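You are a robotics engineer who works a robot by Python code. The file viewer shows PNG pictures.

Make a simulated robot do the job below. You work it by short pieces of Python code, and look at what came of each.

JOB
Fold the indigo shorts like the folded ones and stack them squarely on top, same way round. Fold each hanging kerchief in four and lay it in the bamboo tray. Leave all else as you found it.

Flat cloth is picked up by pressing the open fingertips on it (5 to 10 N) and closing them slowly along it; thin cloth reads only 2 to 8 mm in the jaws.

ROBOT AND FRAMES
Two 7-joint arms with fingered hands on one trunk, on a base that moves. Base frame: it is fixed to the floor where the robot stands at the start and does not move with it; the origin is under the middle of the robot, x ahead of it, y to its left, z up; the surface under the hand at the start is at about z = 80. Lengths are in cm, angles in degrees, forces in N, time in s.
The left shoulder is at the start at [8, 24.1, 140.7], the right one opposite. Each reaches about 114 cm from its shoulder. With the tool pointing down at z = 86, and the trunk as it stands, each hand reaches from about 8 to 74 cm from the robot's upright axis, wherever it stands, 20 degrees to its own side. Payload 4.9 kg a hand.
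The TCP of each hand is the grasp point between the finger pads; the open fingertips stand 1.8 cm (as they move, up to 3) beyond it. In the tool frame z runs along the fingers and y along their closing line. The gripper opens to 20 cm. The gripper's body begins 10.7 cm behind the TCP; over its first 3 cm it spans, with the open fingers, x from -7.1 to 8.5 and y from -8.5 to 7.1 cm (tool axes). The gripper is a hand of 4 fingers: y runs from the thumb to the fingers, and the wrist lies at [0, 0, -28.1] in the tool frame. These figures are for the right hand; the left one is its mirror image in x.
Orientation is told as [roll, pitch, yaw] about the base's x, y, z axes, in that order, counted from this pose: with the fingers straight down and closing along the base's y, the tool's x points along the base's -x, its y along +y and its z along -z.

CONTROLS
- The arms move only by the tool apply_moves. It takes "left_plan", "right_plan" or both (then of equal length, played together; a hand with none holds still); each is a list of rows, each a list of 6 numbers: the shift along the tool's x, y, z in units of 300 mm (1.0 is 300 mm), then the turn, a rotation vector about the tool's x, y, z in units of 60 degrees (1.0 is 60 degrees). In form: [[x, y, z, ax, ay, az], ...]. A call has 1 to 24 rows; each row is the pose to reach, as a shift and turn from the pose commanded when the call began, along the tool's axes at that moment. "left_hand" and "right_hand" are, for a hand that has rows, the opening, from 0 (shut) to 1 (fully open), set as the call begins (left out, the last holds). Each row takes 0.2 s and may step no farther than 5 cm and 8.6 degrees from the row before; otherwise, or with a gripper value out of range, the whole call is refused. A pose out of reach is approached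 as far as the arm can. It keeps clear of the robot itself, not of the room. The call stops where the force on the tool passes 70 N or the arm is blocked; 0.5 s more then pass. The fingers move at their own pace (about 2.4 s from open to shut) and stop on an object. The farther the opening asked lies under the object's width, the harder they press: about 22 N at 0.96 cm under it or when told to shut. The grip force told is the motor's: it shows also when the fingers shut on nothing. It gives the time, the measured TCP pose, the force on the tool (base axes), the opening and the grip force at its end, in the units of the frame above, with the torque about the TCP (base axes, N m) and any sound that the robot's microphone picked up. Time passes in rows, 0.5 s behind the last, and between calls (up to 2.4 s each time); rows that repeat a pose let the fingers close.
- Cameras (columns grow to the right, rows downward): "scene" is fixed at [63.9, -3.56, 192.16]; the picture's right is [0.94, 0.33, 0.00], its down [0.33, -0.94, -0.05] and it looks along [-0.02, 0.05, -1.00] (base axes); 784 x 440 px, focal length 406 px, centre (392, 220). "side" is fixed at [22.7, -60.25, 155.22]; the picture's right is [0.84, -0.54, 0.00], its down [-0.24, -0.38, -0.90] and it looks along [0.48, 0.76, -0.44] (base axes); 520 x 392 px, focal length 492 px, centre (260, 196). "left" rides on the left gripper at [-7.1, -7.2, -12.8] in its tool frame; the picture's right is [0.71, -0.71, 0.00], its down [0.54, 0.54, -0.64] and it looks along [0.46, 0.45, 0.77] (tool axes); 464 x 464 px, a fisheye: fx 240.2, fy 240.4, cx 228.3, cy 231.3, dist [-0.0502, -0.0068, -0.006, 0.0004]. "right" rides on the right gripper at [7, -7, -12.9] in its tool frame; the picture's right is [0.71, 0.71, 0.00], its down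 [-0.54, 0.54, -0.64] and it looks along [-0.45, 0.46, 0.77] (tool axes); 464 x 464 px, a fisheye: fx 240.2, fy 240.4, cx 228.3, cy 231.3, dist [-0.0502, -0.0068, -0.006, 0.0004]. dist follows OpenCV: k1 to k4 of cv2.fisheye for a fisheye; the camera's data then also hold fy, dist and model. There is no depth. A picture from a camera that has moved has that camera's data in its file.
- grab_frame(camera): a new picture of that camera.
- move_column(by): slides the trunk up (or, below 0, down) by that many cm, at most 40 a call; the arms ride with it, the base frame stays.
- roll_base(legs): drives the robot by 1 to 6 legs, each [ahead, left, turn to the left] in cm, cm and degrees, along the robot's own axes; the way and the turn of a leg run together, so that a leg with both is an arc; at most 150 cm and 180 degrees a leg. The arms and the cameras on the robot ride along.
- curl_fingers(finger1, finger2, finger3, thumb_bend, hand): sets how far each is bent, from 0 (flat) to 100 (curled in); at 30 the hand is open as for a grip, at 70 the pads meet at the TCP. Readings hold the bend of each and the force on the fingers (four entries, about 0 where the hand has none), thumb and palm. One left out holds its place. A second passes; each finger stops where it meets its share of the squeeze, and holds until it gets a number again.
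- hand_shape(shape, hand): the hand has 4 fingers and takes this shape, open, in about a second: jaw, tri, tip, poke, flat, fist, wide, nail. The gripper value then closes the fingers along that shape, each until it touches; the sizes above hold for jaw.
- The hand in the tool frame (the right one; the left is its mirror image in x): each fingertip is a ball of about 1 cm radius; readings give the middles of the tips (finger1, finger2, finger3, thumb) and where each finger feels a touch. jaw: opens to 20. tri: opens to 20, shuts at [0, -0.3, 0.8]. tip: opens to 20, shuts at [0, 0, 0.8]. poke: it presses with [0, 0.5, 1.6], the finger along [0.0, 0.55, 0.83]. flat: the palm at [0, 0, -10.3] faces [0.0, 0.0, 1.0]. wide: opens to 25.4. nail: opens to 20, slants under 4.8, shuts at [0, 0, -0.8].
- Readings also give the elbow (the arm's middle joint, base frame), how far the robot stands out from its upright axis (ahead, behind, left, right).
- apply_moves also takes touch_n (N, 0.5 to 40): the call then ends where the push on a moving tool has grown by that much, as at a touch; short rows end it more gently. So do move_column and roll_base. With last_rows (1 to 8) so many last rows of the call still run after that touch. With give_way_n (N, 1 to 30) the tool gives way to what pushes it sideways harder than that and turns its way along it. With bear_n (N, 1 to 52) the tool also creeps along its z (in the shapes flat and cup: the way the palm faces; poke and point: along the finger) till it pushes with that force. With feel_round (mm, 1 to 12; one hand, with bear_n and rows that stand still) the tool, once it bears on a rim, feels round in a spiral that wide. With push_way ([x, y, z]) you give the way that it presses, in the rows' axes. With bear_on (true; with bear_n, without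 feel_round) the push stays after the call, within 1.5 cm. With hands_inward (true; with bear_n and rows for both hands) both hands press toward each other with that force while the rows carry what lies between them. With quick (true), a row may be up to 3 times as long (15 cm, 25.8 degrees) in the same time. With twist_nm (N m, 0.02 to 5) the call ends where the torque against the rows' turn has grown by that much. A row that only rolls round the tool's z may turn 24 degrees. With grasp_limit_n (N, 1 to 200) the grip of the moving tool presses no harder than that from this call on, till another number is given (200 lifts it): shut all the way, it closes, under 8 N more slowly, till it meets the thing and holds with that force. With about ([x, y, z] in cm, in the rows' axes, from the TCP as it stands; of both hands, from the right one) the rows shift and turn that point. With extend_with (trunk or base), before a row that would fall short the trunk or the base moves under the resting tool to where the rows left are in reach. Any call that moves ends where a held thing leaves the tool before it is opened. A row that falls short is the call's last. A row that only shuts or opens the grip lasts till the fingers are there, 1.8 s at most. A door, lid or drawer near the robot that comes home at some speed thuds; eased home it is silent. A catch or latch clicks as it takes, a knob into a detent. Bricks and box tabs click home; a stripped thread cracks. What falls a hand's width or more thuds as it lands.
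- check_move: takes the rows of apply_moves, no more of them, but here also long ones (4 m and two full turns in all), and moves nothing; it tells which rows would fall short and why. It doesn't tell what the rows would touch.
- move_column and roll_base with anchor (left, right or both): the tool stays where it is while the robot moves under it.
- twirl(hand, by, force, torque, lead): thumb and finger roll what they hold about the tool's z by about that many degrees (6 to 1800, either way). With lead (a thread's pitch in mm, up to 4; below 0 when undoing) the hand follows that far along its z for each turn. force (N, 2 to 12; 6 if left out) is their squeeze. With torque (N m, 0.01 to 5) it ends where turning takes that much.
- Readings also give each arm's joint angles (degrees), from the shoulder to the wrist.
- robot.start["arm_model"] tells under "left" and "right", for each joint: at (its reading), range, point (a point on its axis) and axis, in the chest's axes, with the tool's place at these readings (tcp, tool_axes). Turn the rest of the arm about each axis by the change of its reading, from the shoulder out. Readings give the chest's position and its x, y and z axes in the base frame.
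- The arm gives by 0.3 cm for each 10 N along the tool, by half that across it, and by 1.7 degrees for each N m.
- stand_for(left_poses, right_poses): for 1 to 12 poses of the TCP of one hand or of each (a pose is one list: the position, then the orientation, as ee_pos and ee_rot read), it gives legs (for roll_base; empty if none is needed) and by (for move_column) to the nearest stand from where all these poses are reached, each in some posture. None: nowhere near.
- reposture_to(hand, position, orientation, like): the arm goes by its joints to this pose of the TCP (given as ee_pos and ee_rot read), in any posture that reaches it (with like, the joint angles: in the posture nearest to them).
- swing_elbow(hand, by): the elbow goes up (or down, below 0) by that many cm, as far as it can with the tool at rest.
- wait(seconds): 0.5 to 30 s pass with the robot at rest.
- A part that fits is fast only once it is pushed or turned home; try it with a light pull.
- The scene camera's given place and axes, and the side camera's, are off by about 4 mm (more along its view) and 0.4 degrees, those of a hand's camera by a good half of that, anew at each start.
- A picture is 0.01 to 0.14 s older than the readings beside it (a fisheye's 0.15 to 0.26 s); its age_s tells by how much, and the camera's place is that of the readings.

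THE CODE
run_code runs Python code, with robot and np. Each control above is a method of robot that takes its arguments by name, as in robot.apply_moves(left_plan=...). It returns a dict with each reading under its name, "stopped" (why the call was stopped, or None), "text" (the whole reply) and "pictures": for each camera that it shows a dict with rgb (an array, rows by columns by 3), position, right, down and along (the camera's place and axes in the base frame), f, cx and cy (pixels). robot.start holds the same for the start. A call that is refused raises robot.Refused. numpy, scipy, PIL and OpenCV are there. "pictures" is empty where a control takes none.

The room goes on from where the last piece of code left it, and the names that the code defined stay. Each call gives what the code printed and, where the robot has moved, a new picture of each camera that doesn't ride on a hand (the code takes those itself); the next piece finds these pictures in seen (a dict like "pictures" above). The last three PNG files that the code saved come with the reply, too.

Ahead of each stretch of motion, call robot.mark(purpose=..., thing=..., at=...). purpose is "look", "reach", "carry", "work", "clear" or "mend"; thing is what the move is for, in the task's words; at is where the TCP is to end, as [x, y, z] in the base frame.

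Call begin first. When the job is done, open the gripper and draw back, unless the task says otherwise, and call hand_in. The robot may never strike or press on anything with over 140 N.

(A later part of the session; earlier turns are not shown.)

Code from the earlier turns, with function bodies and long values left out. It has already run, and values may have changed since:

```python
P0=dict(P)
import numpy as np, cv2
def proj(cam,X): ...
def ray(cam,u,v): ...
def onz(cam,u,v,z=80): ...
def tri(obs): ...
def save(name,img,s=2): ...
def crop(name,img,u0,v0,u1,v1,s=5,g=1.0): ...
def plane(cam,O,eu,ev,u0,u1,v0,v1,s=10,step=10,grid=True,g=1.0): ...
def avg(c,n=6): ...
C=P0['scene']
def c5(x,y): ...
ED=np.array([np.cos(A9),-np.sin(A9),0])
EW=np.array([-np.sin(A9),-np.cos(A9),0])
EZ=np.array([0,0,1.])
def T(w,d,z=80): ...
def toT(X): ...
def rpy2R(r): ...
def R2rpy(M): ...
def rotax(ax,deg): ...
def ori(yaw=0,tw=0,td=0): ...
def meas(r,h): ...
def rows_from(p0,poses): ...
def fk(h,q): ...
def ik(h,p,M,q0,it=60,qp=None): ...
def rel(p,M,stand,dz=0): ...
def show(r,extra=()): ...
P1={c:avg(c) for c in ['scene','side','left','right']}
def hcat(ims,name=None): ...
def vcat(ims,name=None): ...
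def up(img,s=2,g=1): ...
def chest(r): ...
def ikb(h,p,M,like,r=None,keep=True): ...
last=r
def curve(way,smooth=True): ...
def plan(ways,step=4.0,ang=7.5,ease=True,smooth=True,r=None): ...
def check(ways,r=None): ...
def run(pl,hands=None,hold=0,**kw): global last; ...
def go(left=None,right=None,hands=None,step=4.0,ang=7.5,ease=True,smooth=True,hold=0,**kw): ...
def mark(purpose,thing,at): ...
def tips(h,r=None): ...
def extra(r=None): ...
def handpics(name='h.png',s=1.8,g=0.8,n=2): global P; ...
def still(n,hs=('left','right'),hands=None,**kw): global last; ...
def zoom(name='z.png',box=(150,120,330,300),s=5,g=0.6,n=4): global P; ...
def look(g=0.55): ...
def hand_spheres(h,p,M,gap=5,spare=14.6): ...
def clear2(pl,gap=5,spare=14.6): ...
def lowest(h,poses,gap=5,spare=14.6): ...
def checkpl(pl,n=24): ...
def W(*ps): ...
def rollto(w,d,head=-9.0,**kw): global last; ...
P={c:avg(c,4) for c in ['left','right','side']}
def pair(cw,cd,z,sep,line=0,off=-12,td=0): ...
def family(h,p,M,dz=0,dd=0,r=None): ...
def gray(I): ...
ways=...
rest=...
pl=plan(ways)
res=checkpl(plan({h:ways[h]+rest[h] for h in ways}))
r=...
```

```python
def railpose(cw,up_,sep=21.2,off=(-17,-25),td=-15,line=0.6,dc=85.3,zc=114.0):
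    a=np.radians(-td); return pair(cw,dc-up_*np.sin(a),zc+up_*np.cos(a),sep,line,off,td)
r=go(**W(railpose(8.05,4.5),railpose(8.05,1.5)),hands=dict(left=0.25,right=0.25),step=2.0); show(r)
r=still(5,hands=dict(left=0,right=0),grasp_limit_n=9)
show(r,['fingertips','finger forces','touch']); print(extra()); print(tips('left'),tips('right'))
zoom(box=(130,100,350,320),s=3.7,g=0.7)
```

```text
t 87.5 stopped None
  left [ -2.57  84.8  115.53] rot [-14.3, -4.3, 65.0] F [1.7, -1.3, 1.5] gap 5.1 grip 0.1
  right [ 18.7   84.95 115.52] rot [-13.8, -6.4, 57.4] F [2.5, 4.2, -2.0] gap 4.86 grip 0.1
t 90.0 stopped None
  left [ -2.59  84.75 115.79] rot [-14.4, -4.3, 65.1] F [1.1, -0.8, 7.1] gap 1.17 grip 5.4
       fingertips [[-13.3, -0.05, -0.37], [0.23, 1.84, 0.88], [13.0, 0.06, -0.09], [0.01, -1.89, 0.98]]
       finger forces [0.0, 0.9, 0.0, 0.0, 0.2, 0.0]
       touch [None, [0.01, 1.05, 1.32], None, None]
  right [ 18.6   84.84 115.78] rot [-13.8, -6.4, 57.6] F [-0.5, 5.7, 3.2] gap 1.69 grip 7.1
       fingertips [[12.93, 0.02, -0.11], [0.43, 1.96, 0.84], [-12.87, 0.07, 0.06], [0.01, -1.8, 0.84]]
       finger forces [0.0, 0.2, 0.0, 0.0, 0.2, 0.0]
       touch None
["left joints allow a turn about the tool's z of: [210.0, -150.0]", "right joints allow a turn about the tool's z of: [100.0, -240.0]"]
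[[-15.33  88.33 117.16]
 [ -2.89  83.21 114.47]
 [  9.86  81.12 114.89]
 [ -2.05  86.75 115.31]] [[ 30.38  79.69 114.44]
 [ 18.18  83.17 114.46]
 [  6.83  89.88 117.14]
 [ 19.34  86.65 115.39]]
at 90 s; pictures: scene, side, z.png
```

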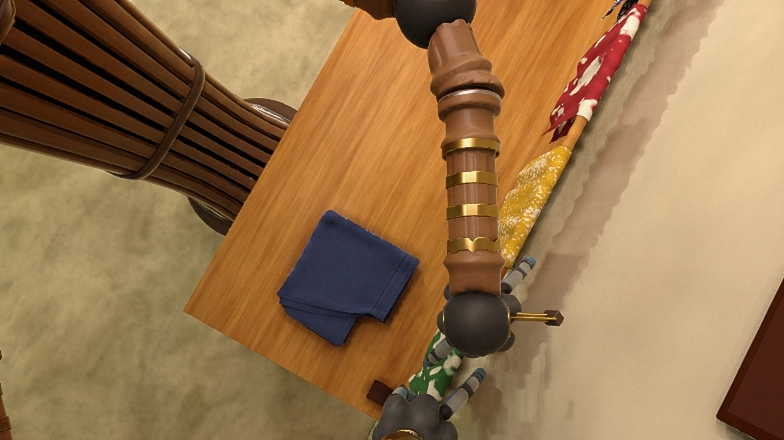

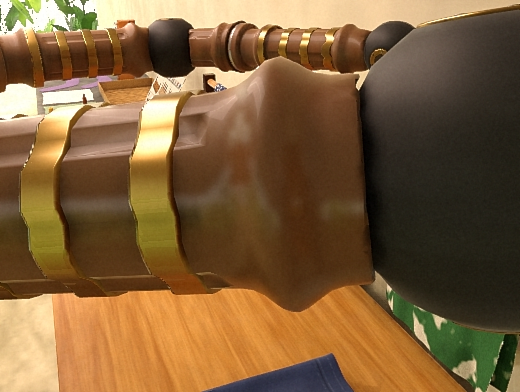

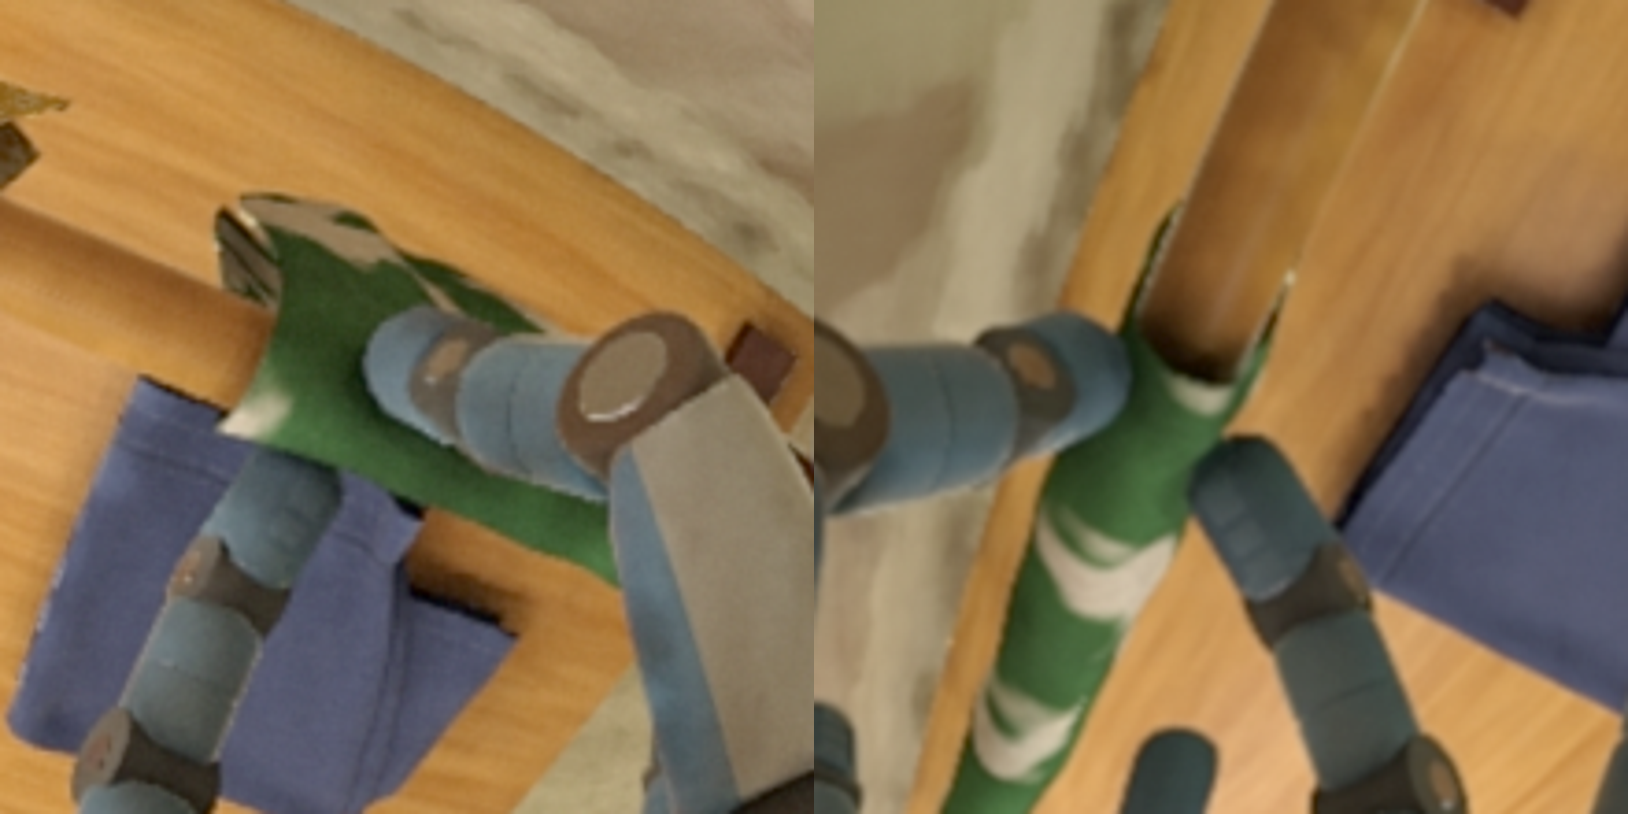

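```python
mark('work','green kerchief',T(18.6,84,118.5))
r=go(**W(railpose(8.05,3.4)),step=0.2,ease=False,hands=dict(left=0,right=0),grasp_limit_n=9)
show(r,['fingertips']); print(extra())
zoom(box=(130,100,350,320),s=3.7,g=0.7)
```

```text
t 92.6 stopped None
  left [ -2.57  84.38 117.01] rot [-14.3, -4.3, 65.0] F [1.7, -1.4, 1.5] gap 0.83 grip 3.8
       fingertips [[-12.51, -0.01, 0.08], [0.02, 0.93, 0.58], [12.61, 0.01, 0.18], [-0.03, -1.12, 0.68]]
  right [ 18.74  84.68 117.03] rot [-13.7, -6.4, 57.0] F [1.7, 3.5, -1.5] gap 1.27 grip 3.7
       fingertips [[12.63, 0.04, 0.15], [0.05, 1.12, 0.63], [-12.53, -0.05, 0.08], [0.06, -1.17, 0.61]]
["left joints allow a turn about the tool's z of: [210.0, -150.0]", "right joints allow a turn about the tool's z of: [100.0, -240.0]"]
at 93 s; pictures: scene, side, z.png
```

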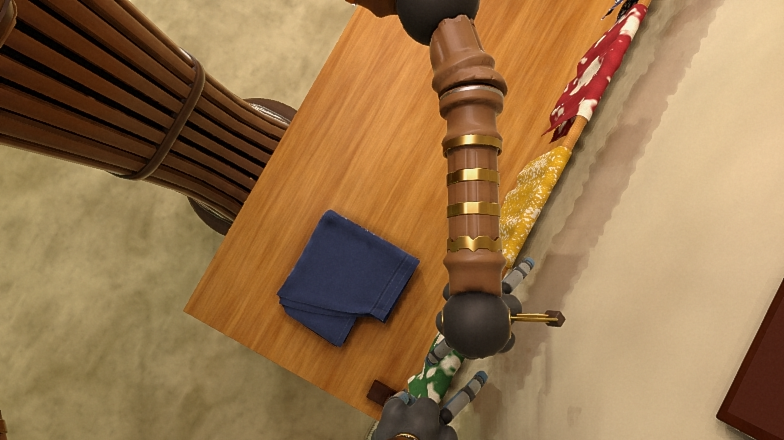

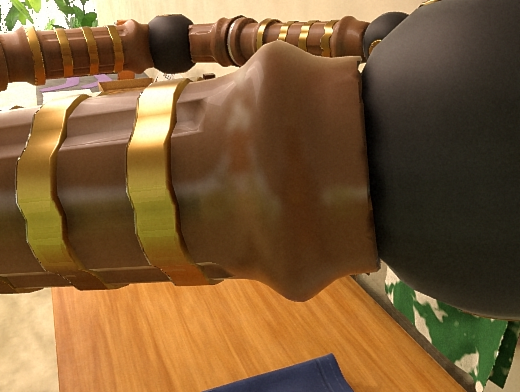

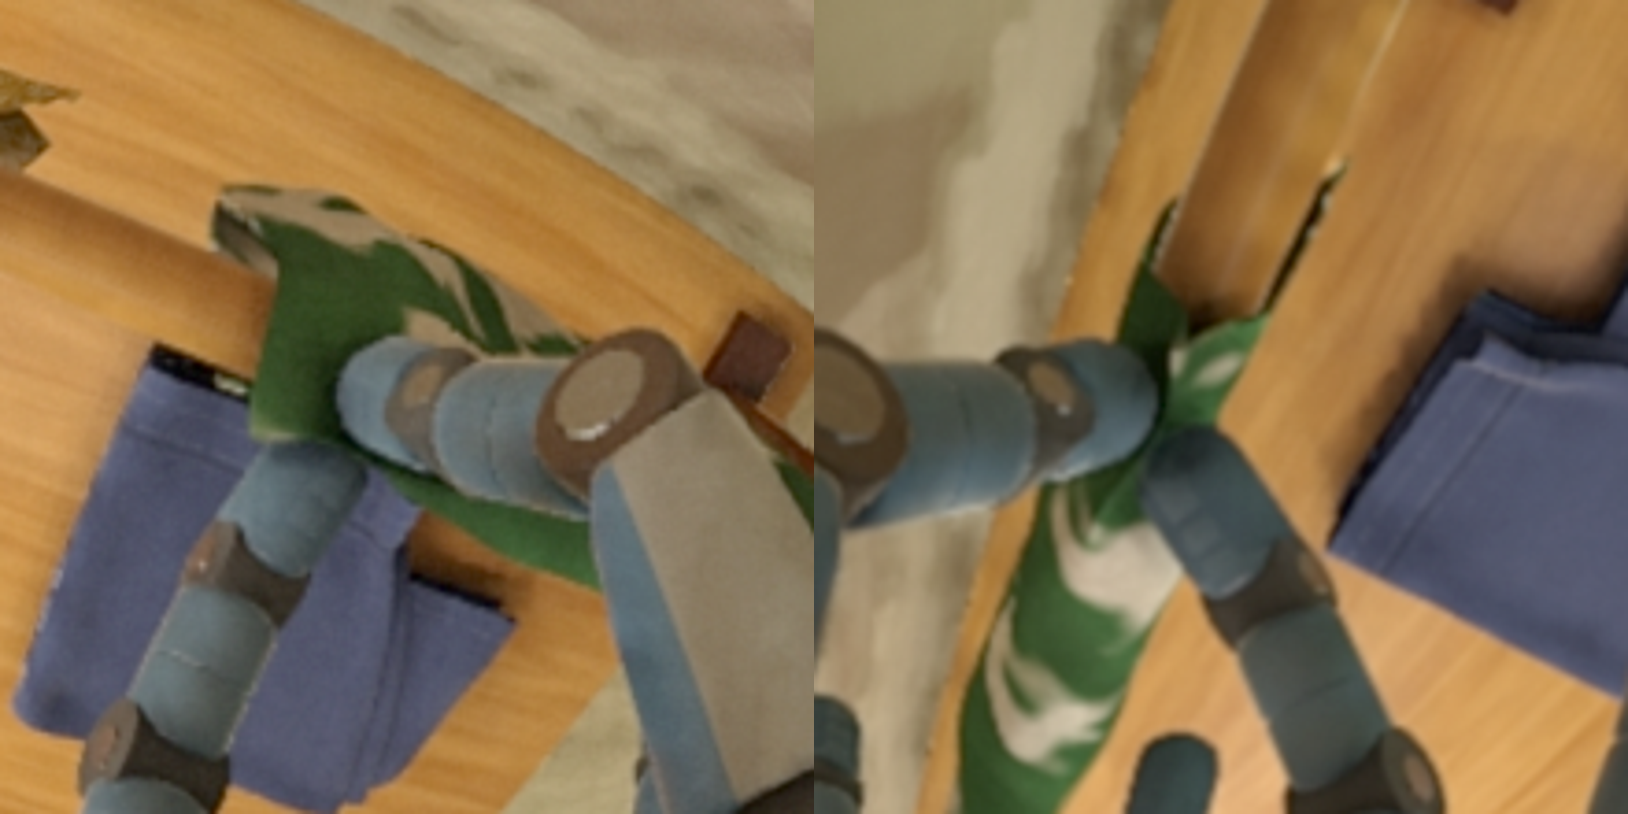

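```python
mark('carry','green kerchief',T(-47,37,83))
r=go(**W(railpose(8.05,3.7),pair(8.05,83.6,123,21.3,0.6,(-15,-20),-15)),step=1.0,hands=dict(left=0,right=0),grasp_limit_n=12)
show(r,['fingertips']); print(extra())
zoom(box=(110,80,370,340),s=3.1,g=0.7)
```

```text
t 95.2 stopped None
  left [ -2.56  83.42 123.  ] rot [-14.3, -4.1, 67.2] F [2.4, -1.5, 2.0] gap 0.86 grip 5.1
       fingertips [[-11.89, 0.04, 0.49], [0.02, 0.93, 0.58], [11.9, -0.01, 0.52], [-0.01, -1.17, 0.57]]
  right [ 18.73  83.71 122.94] rot [-14.0, -4.8, 62.1] F [1.1, 4.1, -1.9] gap 1.22 grip 5.5
       fingertips [[11.86, -0.06, 0.52], [0.02, 0.91, 0.47], [-12.0, -0.05, 0.34], [-0.05, -1.06, 0.51]]
["left joints allow a turn about the tool's z of: [220.0, -140.0]", "right joints allow a turn about the tool's z of: [110.0, -230.0]"]
at 96 s; pictures: scene, side, z.png
```

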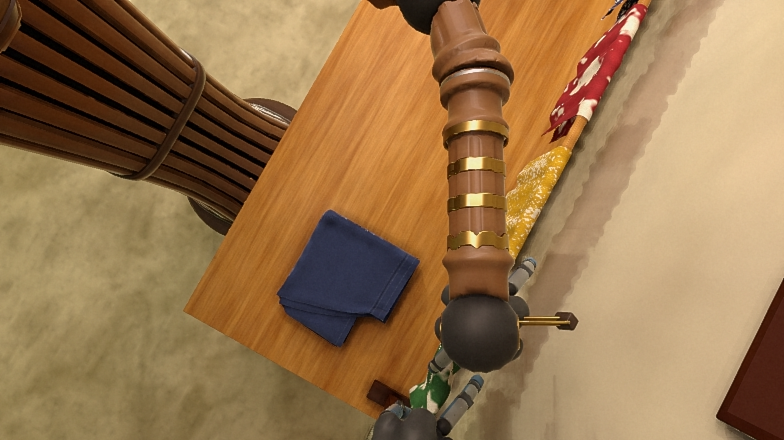

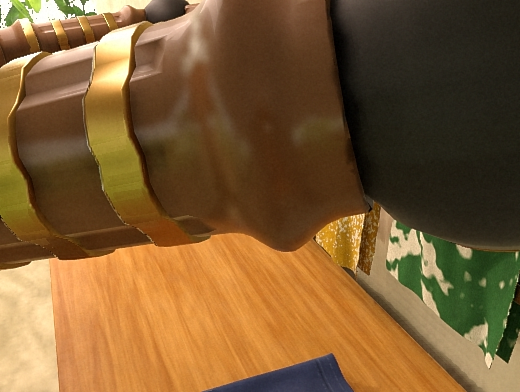

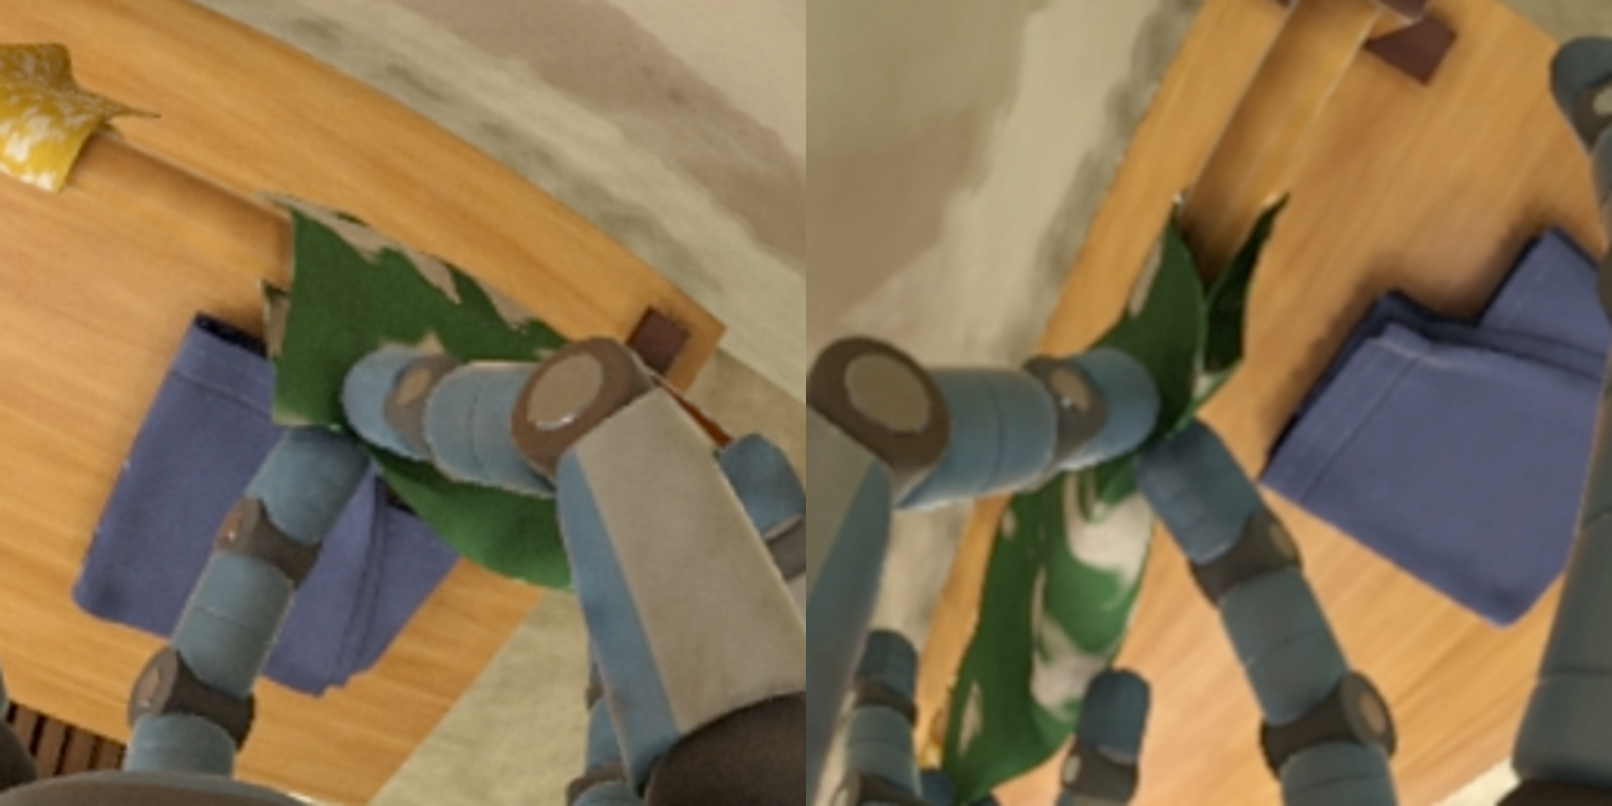

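```python
STAND=(-65,0.5); KC=np.array([-52.,50.]); LINE=-45
def kp(v,z,sep=21.4,off=-12,td=0,u=0,line=LINE,c=None):
    """pair at v cm from the work centre along the trailing way"""
    c=KC if c is None else c; a=np.radians(line)
    p=c+v*np.array([-np.sin(a),np.cos(a)])+u*np.array([np.cos(a),np.sin(a)])
    return pair(p[0],p[1],z,sep,line,off,td)
def shifted(pp,stand):
    x,y,h=last['robot x, y, heading']; d=np.array([x,y,0])-T(stand[0],stand[1],0)
    return {k:(v[0]+d,v[1]) for k,v in pp.items()}
lift=[pair(8.3,82.5,130,21.5,0,-13,-15),pair(9,78,136,21.5,-2,-12,-14),pair(12,68,130,21.5,-18,-12,-8),shifted(kp(14,113),STAND)]
lay=[shifted(p,STAND) for p in (kp(14,104,td=-3),kp(9,98,td=-8),kp(0,92,td=-15),kp(-7,87,td=-22),kp(-10,83,td=-25))]
pick=[shifted(p,STAND) for p in (kp(-9,89,td=-12),kp(-3,90,sep=19,line=0,off=-15),kp(0,86,sep=17,line=45,off=-18),kp(0,82,sep=17,line=45,off=-18),kp(0,100,sep=17,line=45,off=-18),pair(-80,55,102,17,15,-18),pair(-102.5,57.5,98,17,0,-18),pair(-102.5,41,84.7,17,0,-18,-15))]
print(toT(lift[-1]['left'][0]),toT(lift[-1]['right'][0]))
check(W(*(lift+lay))); 
print(clear2(W(*pick),3.6), clear2(W(*pick),0.3,11.7))
check(W(*(lift+lay+pick)));
```

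```text
[  9.42  67.8  113.  ] [ 24.55  52.67 113.  ]
every row is in reach
left fingertips at the last pose, as now bent (base frame): [[62.5, 4.2, 83.4], [51.5, -0.1, 81.9], [41.0, -5.9, 81.3], [52.2, -1.8, 82.7]]
right fingertips at the last pose, as now bent (base frame): [[23.5, -18.4, 81.4], [33.9, -12.6, 82.1], [45.0, -8.2, 83.6], [34.6, -14.2, 82.9]]
[ 2.   1.5 -0.6 -0.6 -0.6 -0.6 -0.6 -0.6] [2.2 2.4 2.7 2.7 2.7 2.7 2.7 2.7]
every row is in reach
left fingertips at the last pose, as now bent (base frame): [[54.6, 55.3, 84.7], [48.6, 45.0, 83.5], [44.0, 34.0, 82.8], [50.3, 44.1, 84.0]]
right fingertips at the last pose, as now bent (base frame): [[41.1, 17.3, 83.1], [45.6, 28.3, 83.8], [51.6, 38.7, 85.1], [47.3, 27.4, 84.3]]
at 98 s; pictures: scene, side
```

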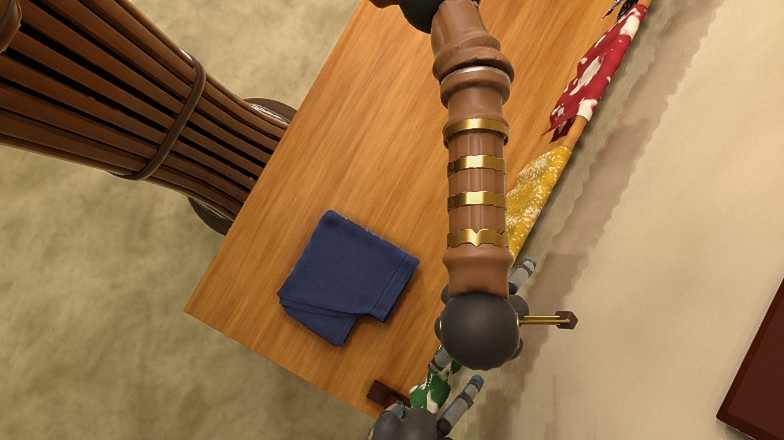

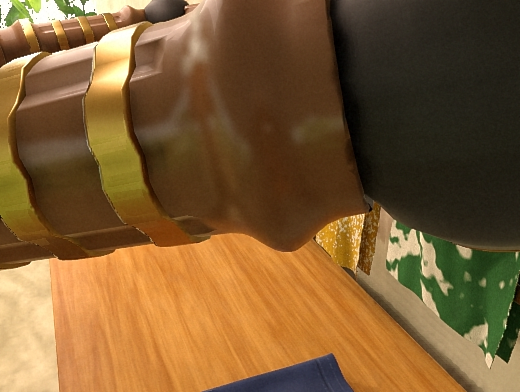

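```python
pl=plan(W(*lift),step=3.5); print(clear2(pl,0.3,11.8))
r=run(pl); show(r)
P['side']=avg('side',1); crop('a.png',P['side']['rgb'],160,100,520,392,3,g=0.7)
if not r['stopped']:
    r=rollto(*STAND); show(r)
handpics(g=0.7,n=1)
```

```text
[3.8 3.1 2.5 2.5 2.2 2.9 2.8 2.6 2.3 2.5 2.7 2.8 2.7 2.5 2.3 2.2]
t 101.8 stopped None
  left [  9.43  67.84 112.88] rot [-0.3, 0.1, 24.0] F [1.1, -0.2, 0.2] gap 0.52 grip 5.6
  right [ 24.57  52.69 112.99] rot [0.1, -0.1, 24.1] F [0.3, 2.0, -0.8] gap 0.88 grip 5.4
base [-63.94   0.25   0.  ] -8.9 None
t 105.7 stopped None
  left [-48.63  67.49 112.92] rot [-0.3, 0.0, 23.8] F [0.3, -1.2, 0.6] gap 0.55 grip 5.5
  right [-33.62  52.23 112.96] rot [0.1, -0.1, 23.9] F [-0.1, 2.1, -0.1] gap 0.88 grip 4.6
at 106 s; pictures: scene, side, a.png, h.png
```

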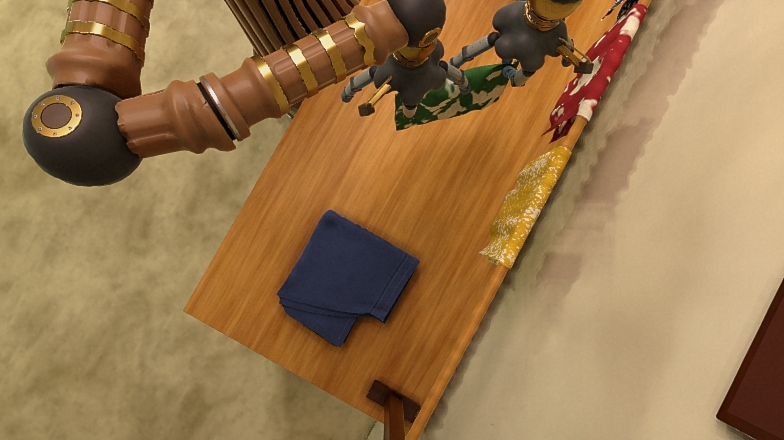

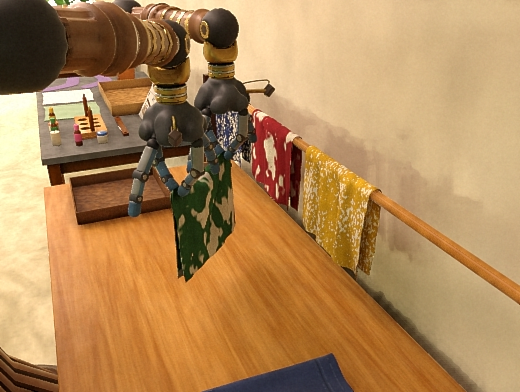

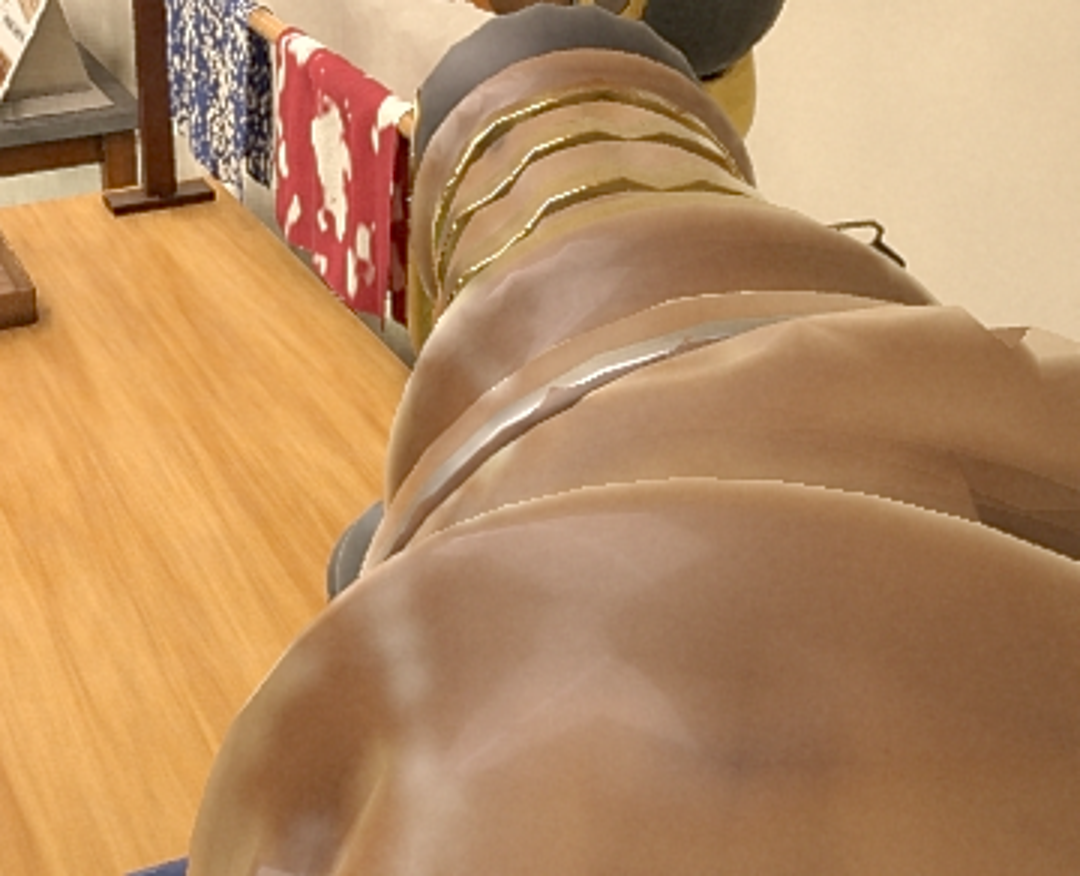

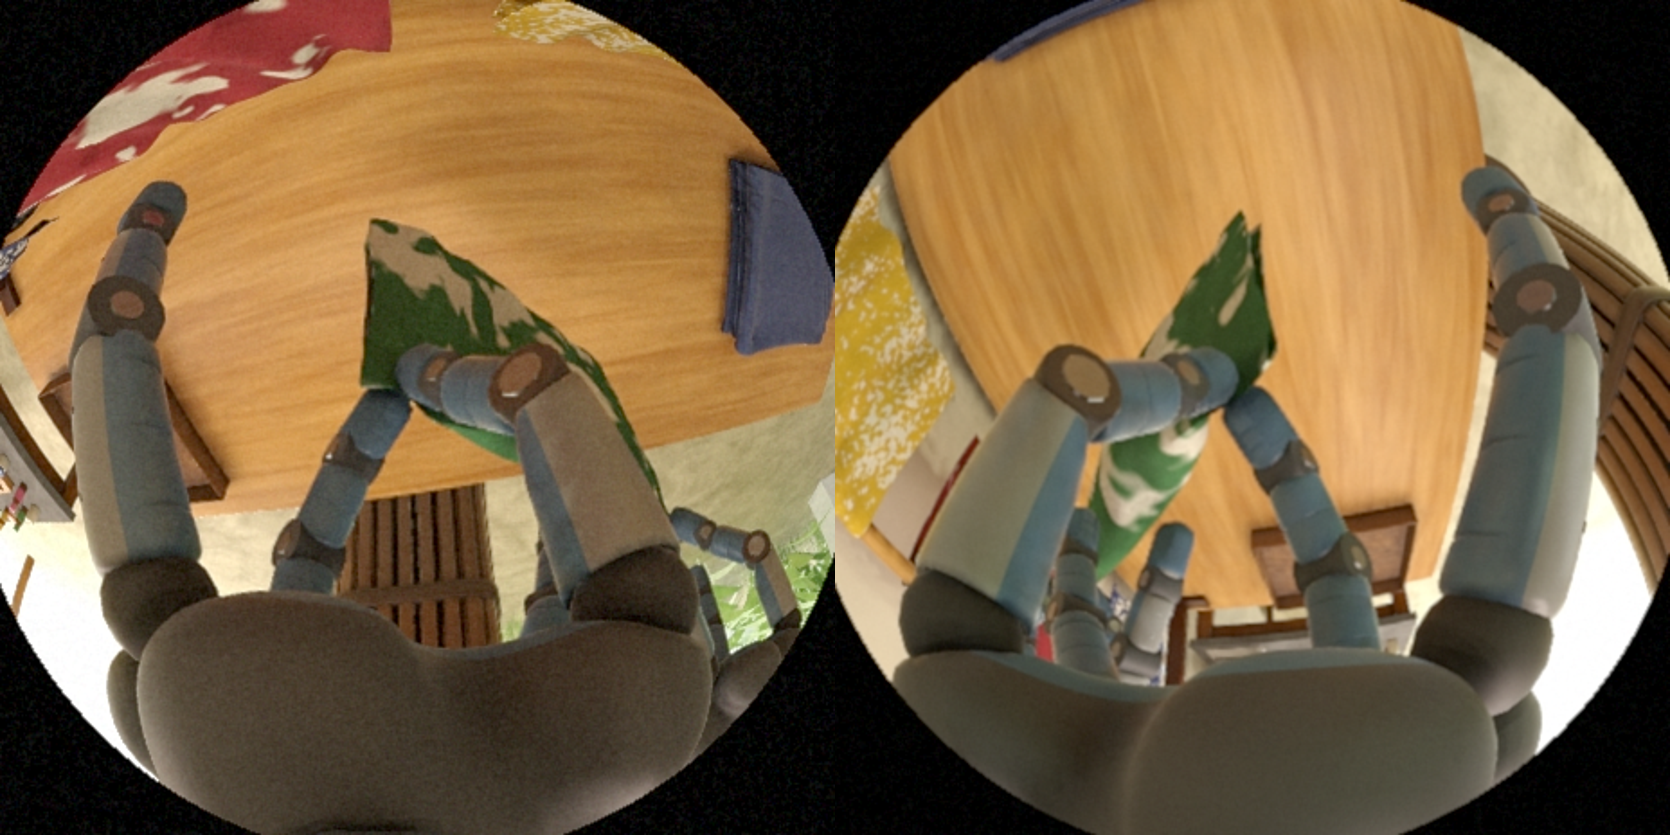

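```python
show(last)
mark('work','green kerchief',kp(-10.3,83)['right'][0])
lay=[kp(14.5,106.5,21.6,td=-2),kp(12.5,102,21.6,td=-5),kp(8.5,98,21.6,td=-9),kp(0,92,21.6,td=-15),kp(-7,87,21.6,td=-22),kp(-10.3,83.1,21.6,td=-25)]
pl=plan(W(*lay),step=2.4); res=checkpl(pl); print(clear2(pl,0.3,11.8).min(),lowest('left',pl['left'][-1:],0.3,11.8),lowest('right',pl['right'][-1:],0.3,11.8))
if 'every row is in reach' in res['text']:
    r=run(pl); show(r)
    handpics(g=0.7,n=2)
    def kview(cams=('left','right','scene'),z=80.3,name='a.png',c=None,line=LINE,half=19,s=14):
        c=KC if c is None else c; a=np.radians(line)
        eu=EW*np.cos(a)+ED*np.sin(a); ev=-EW*np.sin(a)+ED*np.cos(a)
        for k in cams: P[k]=avg(k,2)
        hcat([plane(P[k],T(c[0],c[1],z),eu,ev,-half,half,-half,half,s=s,step=5,g=0.7) for k in cams],name)
    kview()
```

```text
t 105.7 stopped None
  left [-48.63  67.49 112.92] rot [-0.3, 0.0, 23.8] F [0.3, -1.2, 0.6] gap 0.55 grip 5.5
  right [-33.62  52.23 112.96] rot [0.1, -0.1, 23.9] F [-0.1, 2.1, -0.1] gap 0.88 grip 4.6
['every row is in reach']
2.1 [80.6] [80.6]
t 110.9 stopped None
  left [-67.11  50.42  83.12] rot [-24.5, -5.1, 25.1] F [0.9, 0.4, 1.0] gap 0.55 grip 5.0
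  right [-51.89  35.17  83.03] rot [-24.6, -5.0, 25.1] F [-0.2, 1.5, -0.1] gap 0.55 grip 5.2
at 111 s; pictures: scene, side, h.png, a.png
```

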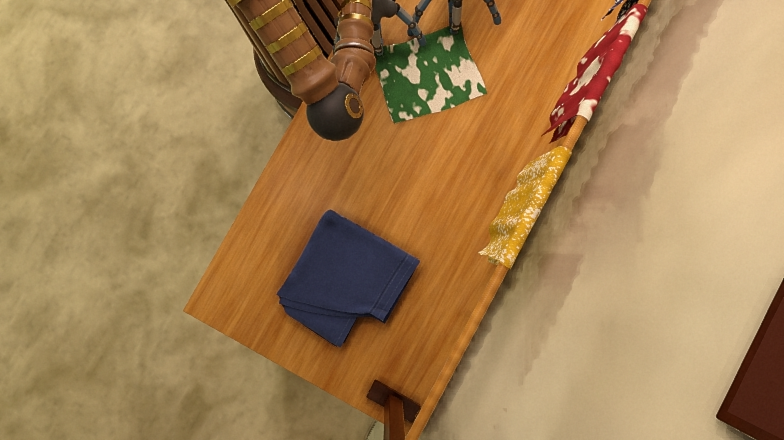

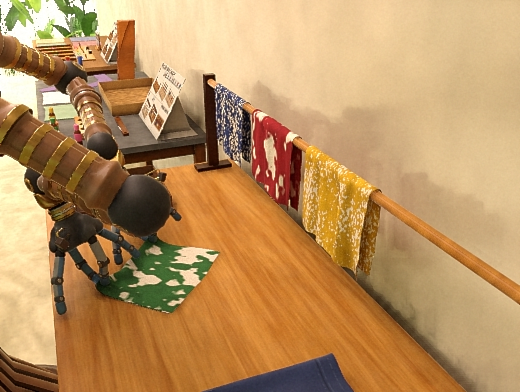

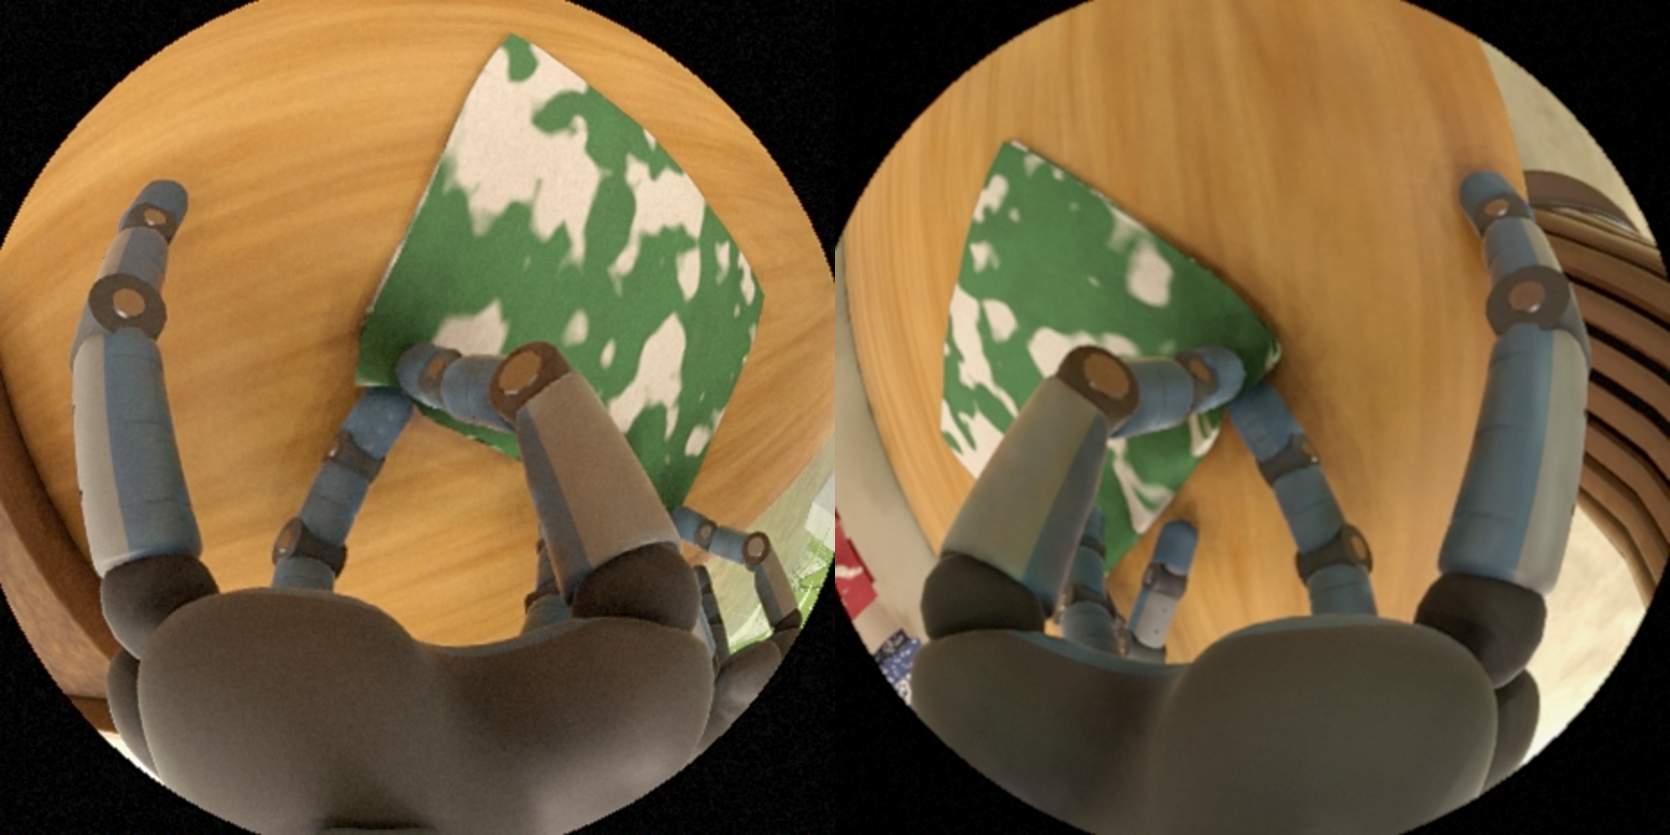

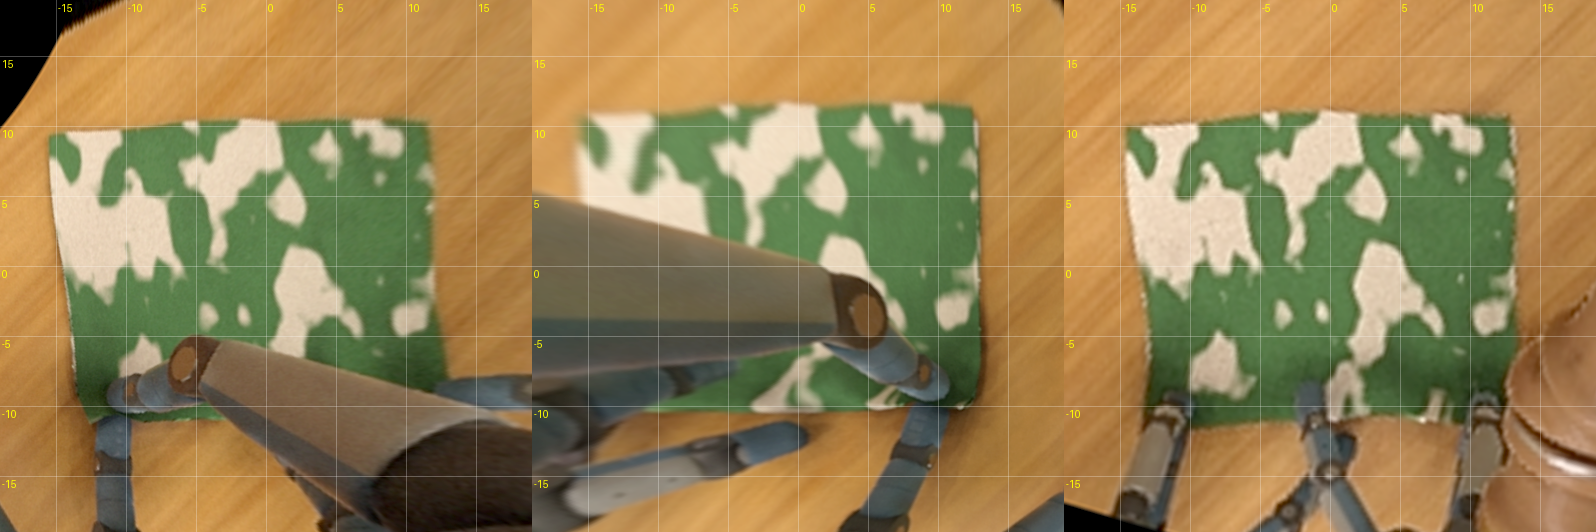

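```python
for sep in (17,17.5,18,18.5):
    print(sep,[(o,float(clear2(W(pair(0,0,82,sep,0,o)),3.6)[0]),float(clear2(W(pair(0,0,82,sep,0,o)),0.3,11.8)[0])) for o in (-10,-12,-14,-16,-20,-30,-35)])
hcat([plane(c,[0,0,z],EW,ED,-122,-82,27,68,s=13,step=5,g=0.6) for c,z in ((P1['left'],80.3),(P1['left'],84.5),(P0['side'],84.5))],'a.png')
print(toT(P1['left']['position']))
```

```text
17 [(-10, 0.3, 0.4), (-12, 0.0, 0.9), (-14, -0.2, 1.5), (-16, -0.5, 2.1), (-20, -0.7, 2.8), (-30, -0.1, 2.7), (-35, 0.7, 2.9)]
17.5 [(-10, 0.3, 0.5), (-12, 0.5, 1.1), (-14, 0.2, 1.7), (-16, -0.0, 2.2), (-20, -0.2, 3.3), (-30, 0.3, 3.2), (-35, 1.1, 3.4)]
18 [(-10, 0.5, 0.6), (-12, 0.9, 1.3), (-14, 0.6, 1.8), (-16, 0.5, 2.4), (-20, 0.2, 3.6), (-30, 0.7, 3.6), (-35, 1.4, 3.8)]
18.5 [(-10, 0.7, 0.7), (-12, 1.3, 1.3), (-14, 1.1, 2.0), (-16, 1.0, 2.6), (-20, 0.7, 3.8), (-30, 1.2, 4.1), (-35, 1.8, 4.3)]
[-72.01  80.74 139.81]
at 111 s; pictures: a.png
```

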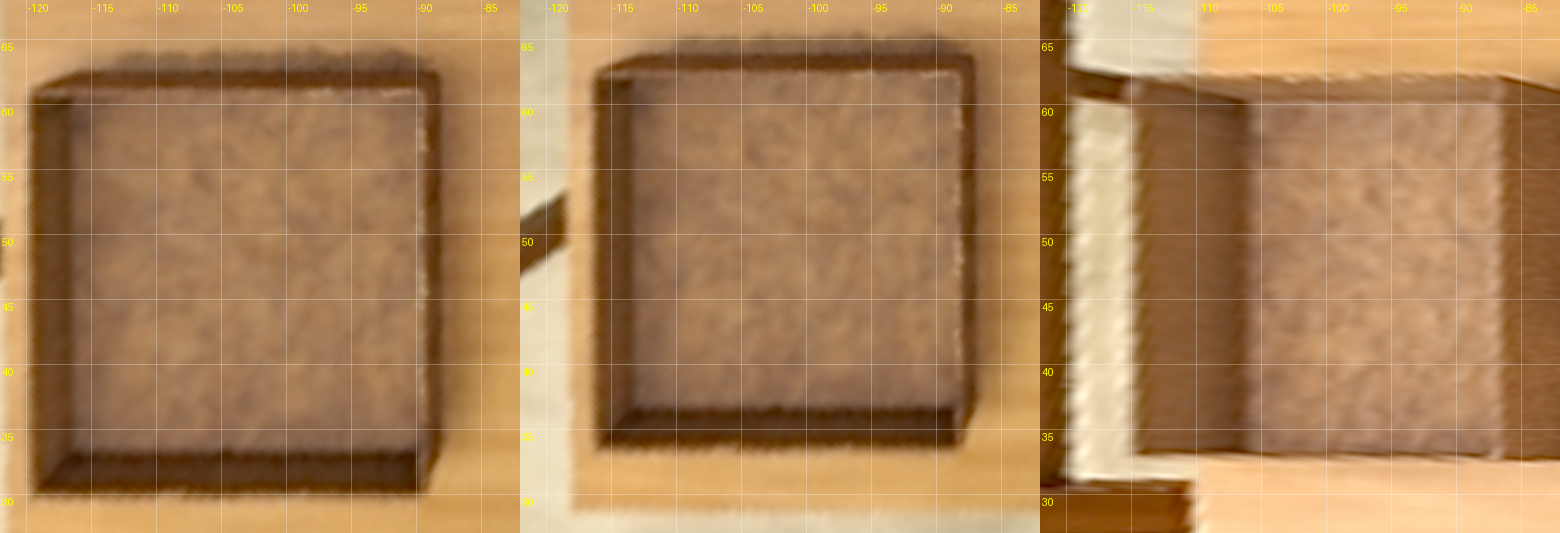

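```python
def kq(u,v,z,sep,line,off=-12,td=0):
    a=np.radians(LINE); p=KC+v*np.array([-np.sin(a),np.cos(a)])+u*np.array([np.cos(a),np.sin(a)])
    return pair(p[0],p[1],z,sep,line,off,td)
def release_and_swing(name,u,v,line):
    mark('clear',name,kp(-10.8,86)['right'][0])
    go(**W(kp(-10.5,83.6,21.6,td=-24)),hands=dict(left=0.18,right=0.18),hold=1)
    mark('reach',name,kq(u,v,82,18,line)['right'][0])
    ways=W(kp(-11,86.5,21.6,td=-19),kq(-0.3,-8,89,20.5,-22,-13,-8),kq(-0.6,-3,88.5,19,18,-12,-2),kq(u,v,85.5,18,line))
    pl=plan(ways); res=checkpl(pl); print(clear2(pl,3.6).min(),lowest('left',pl['left'],3.6).min(),lowest('right',pl['right'],3.6).min())
    assert 'every row is in reach' in res['text']
    return run(pl)
r=release_and_swing('green kerchief',-0.8,-0.2,48); show(r)
handpics(g=0.7,n=2); kview()
def ktips():
    a=np.radians(LINE)
    for h in ('left','right'):
        t=tips(h)[[1,3],:2]-KC; print(h,np.round(np.c_[t@[np.cos(a),np.sin(a)],t@[-np.sin(a),np.cos(a)]],1).tolist())
ktips()
```

```text
['every row is in reach']
0.8 82.7 82.7
t 116.4 stopped None
  left [-58.7   43.68  85.51] rot [0.0, 0.0, 116.9] F [1.5, -1.6, 1.8] gap 3.46 grip 0.1
  right [-46.72  57.09  85.45] rot [0.2, -0.1, 117.0] F [4.1, 3.8, -1.5] gap 3.64 grip 0.0
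left [[2.4, -9.6], [-3.0, -8.8]]
right [[1.4, 8.3], [-4.1, 9.2]]
at 116 s; pictures: scene, side, h.png, a.png
```

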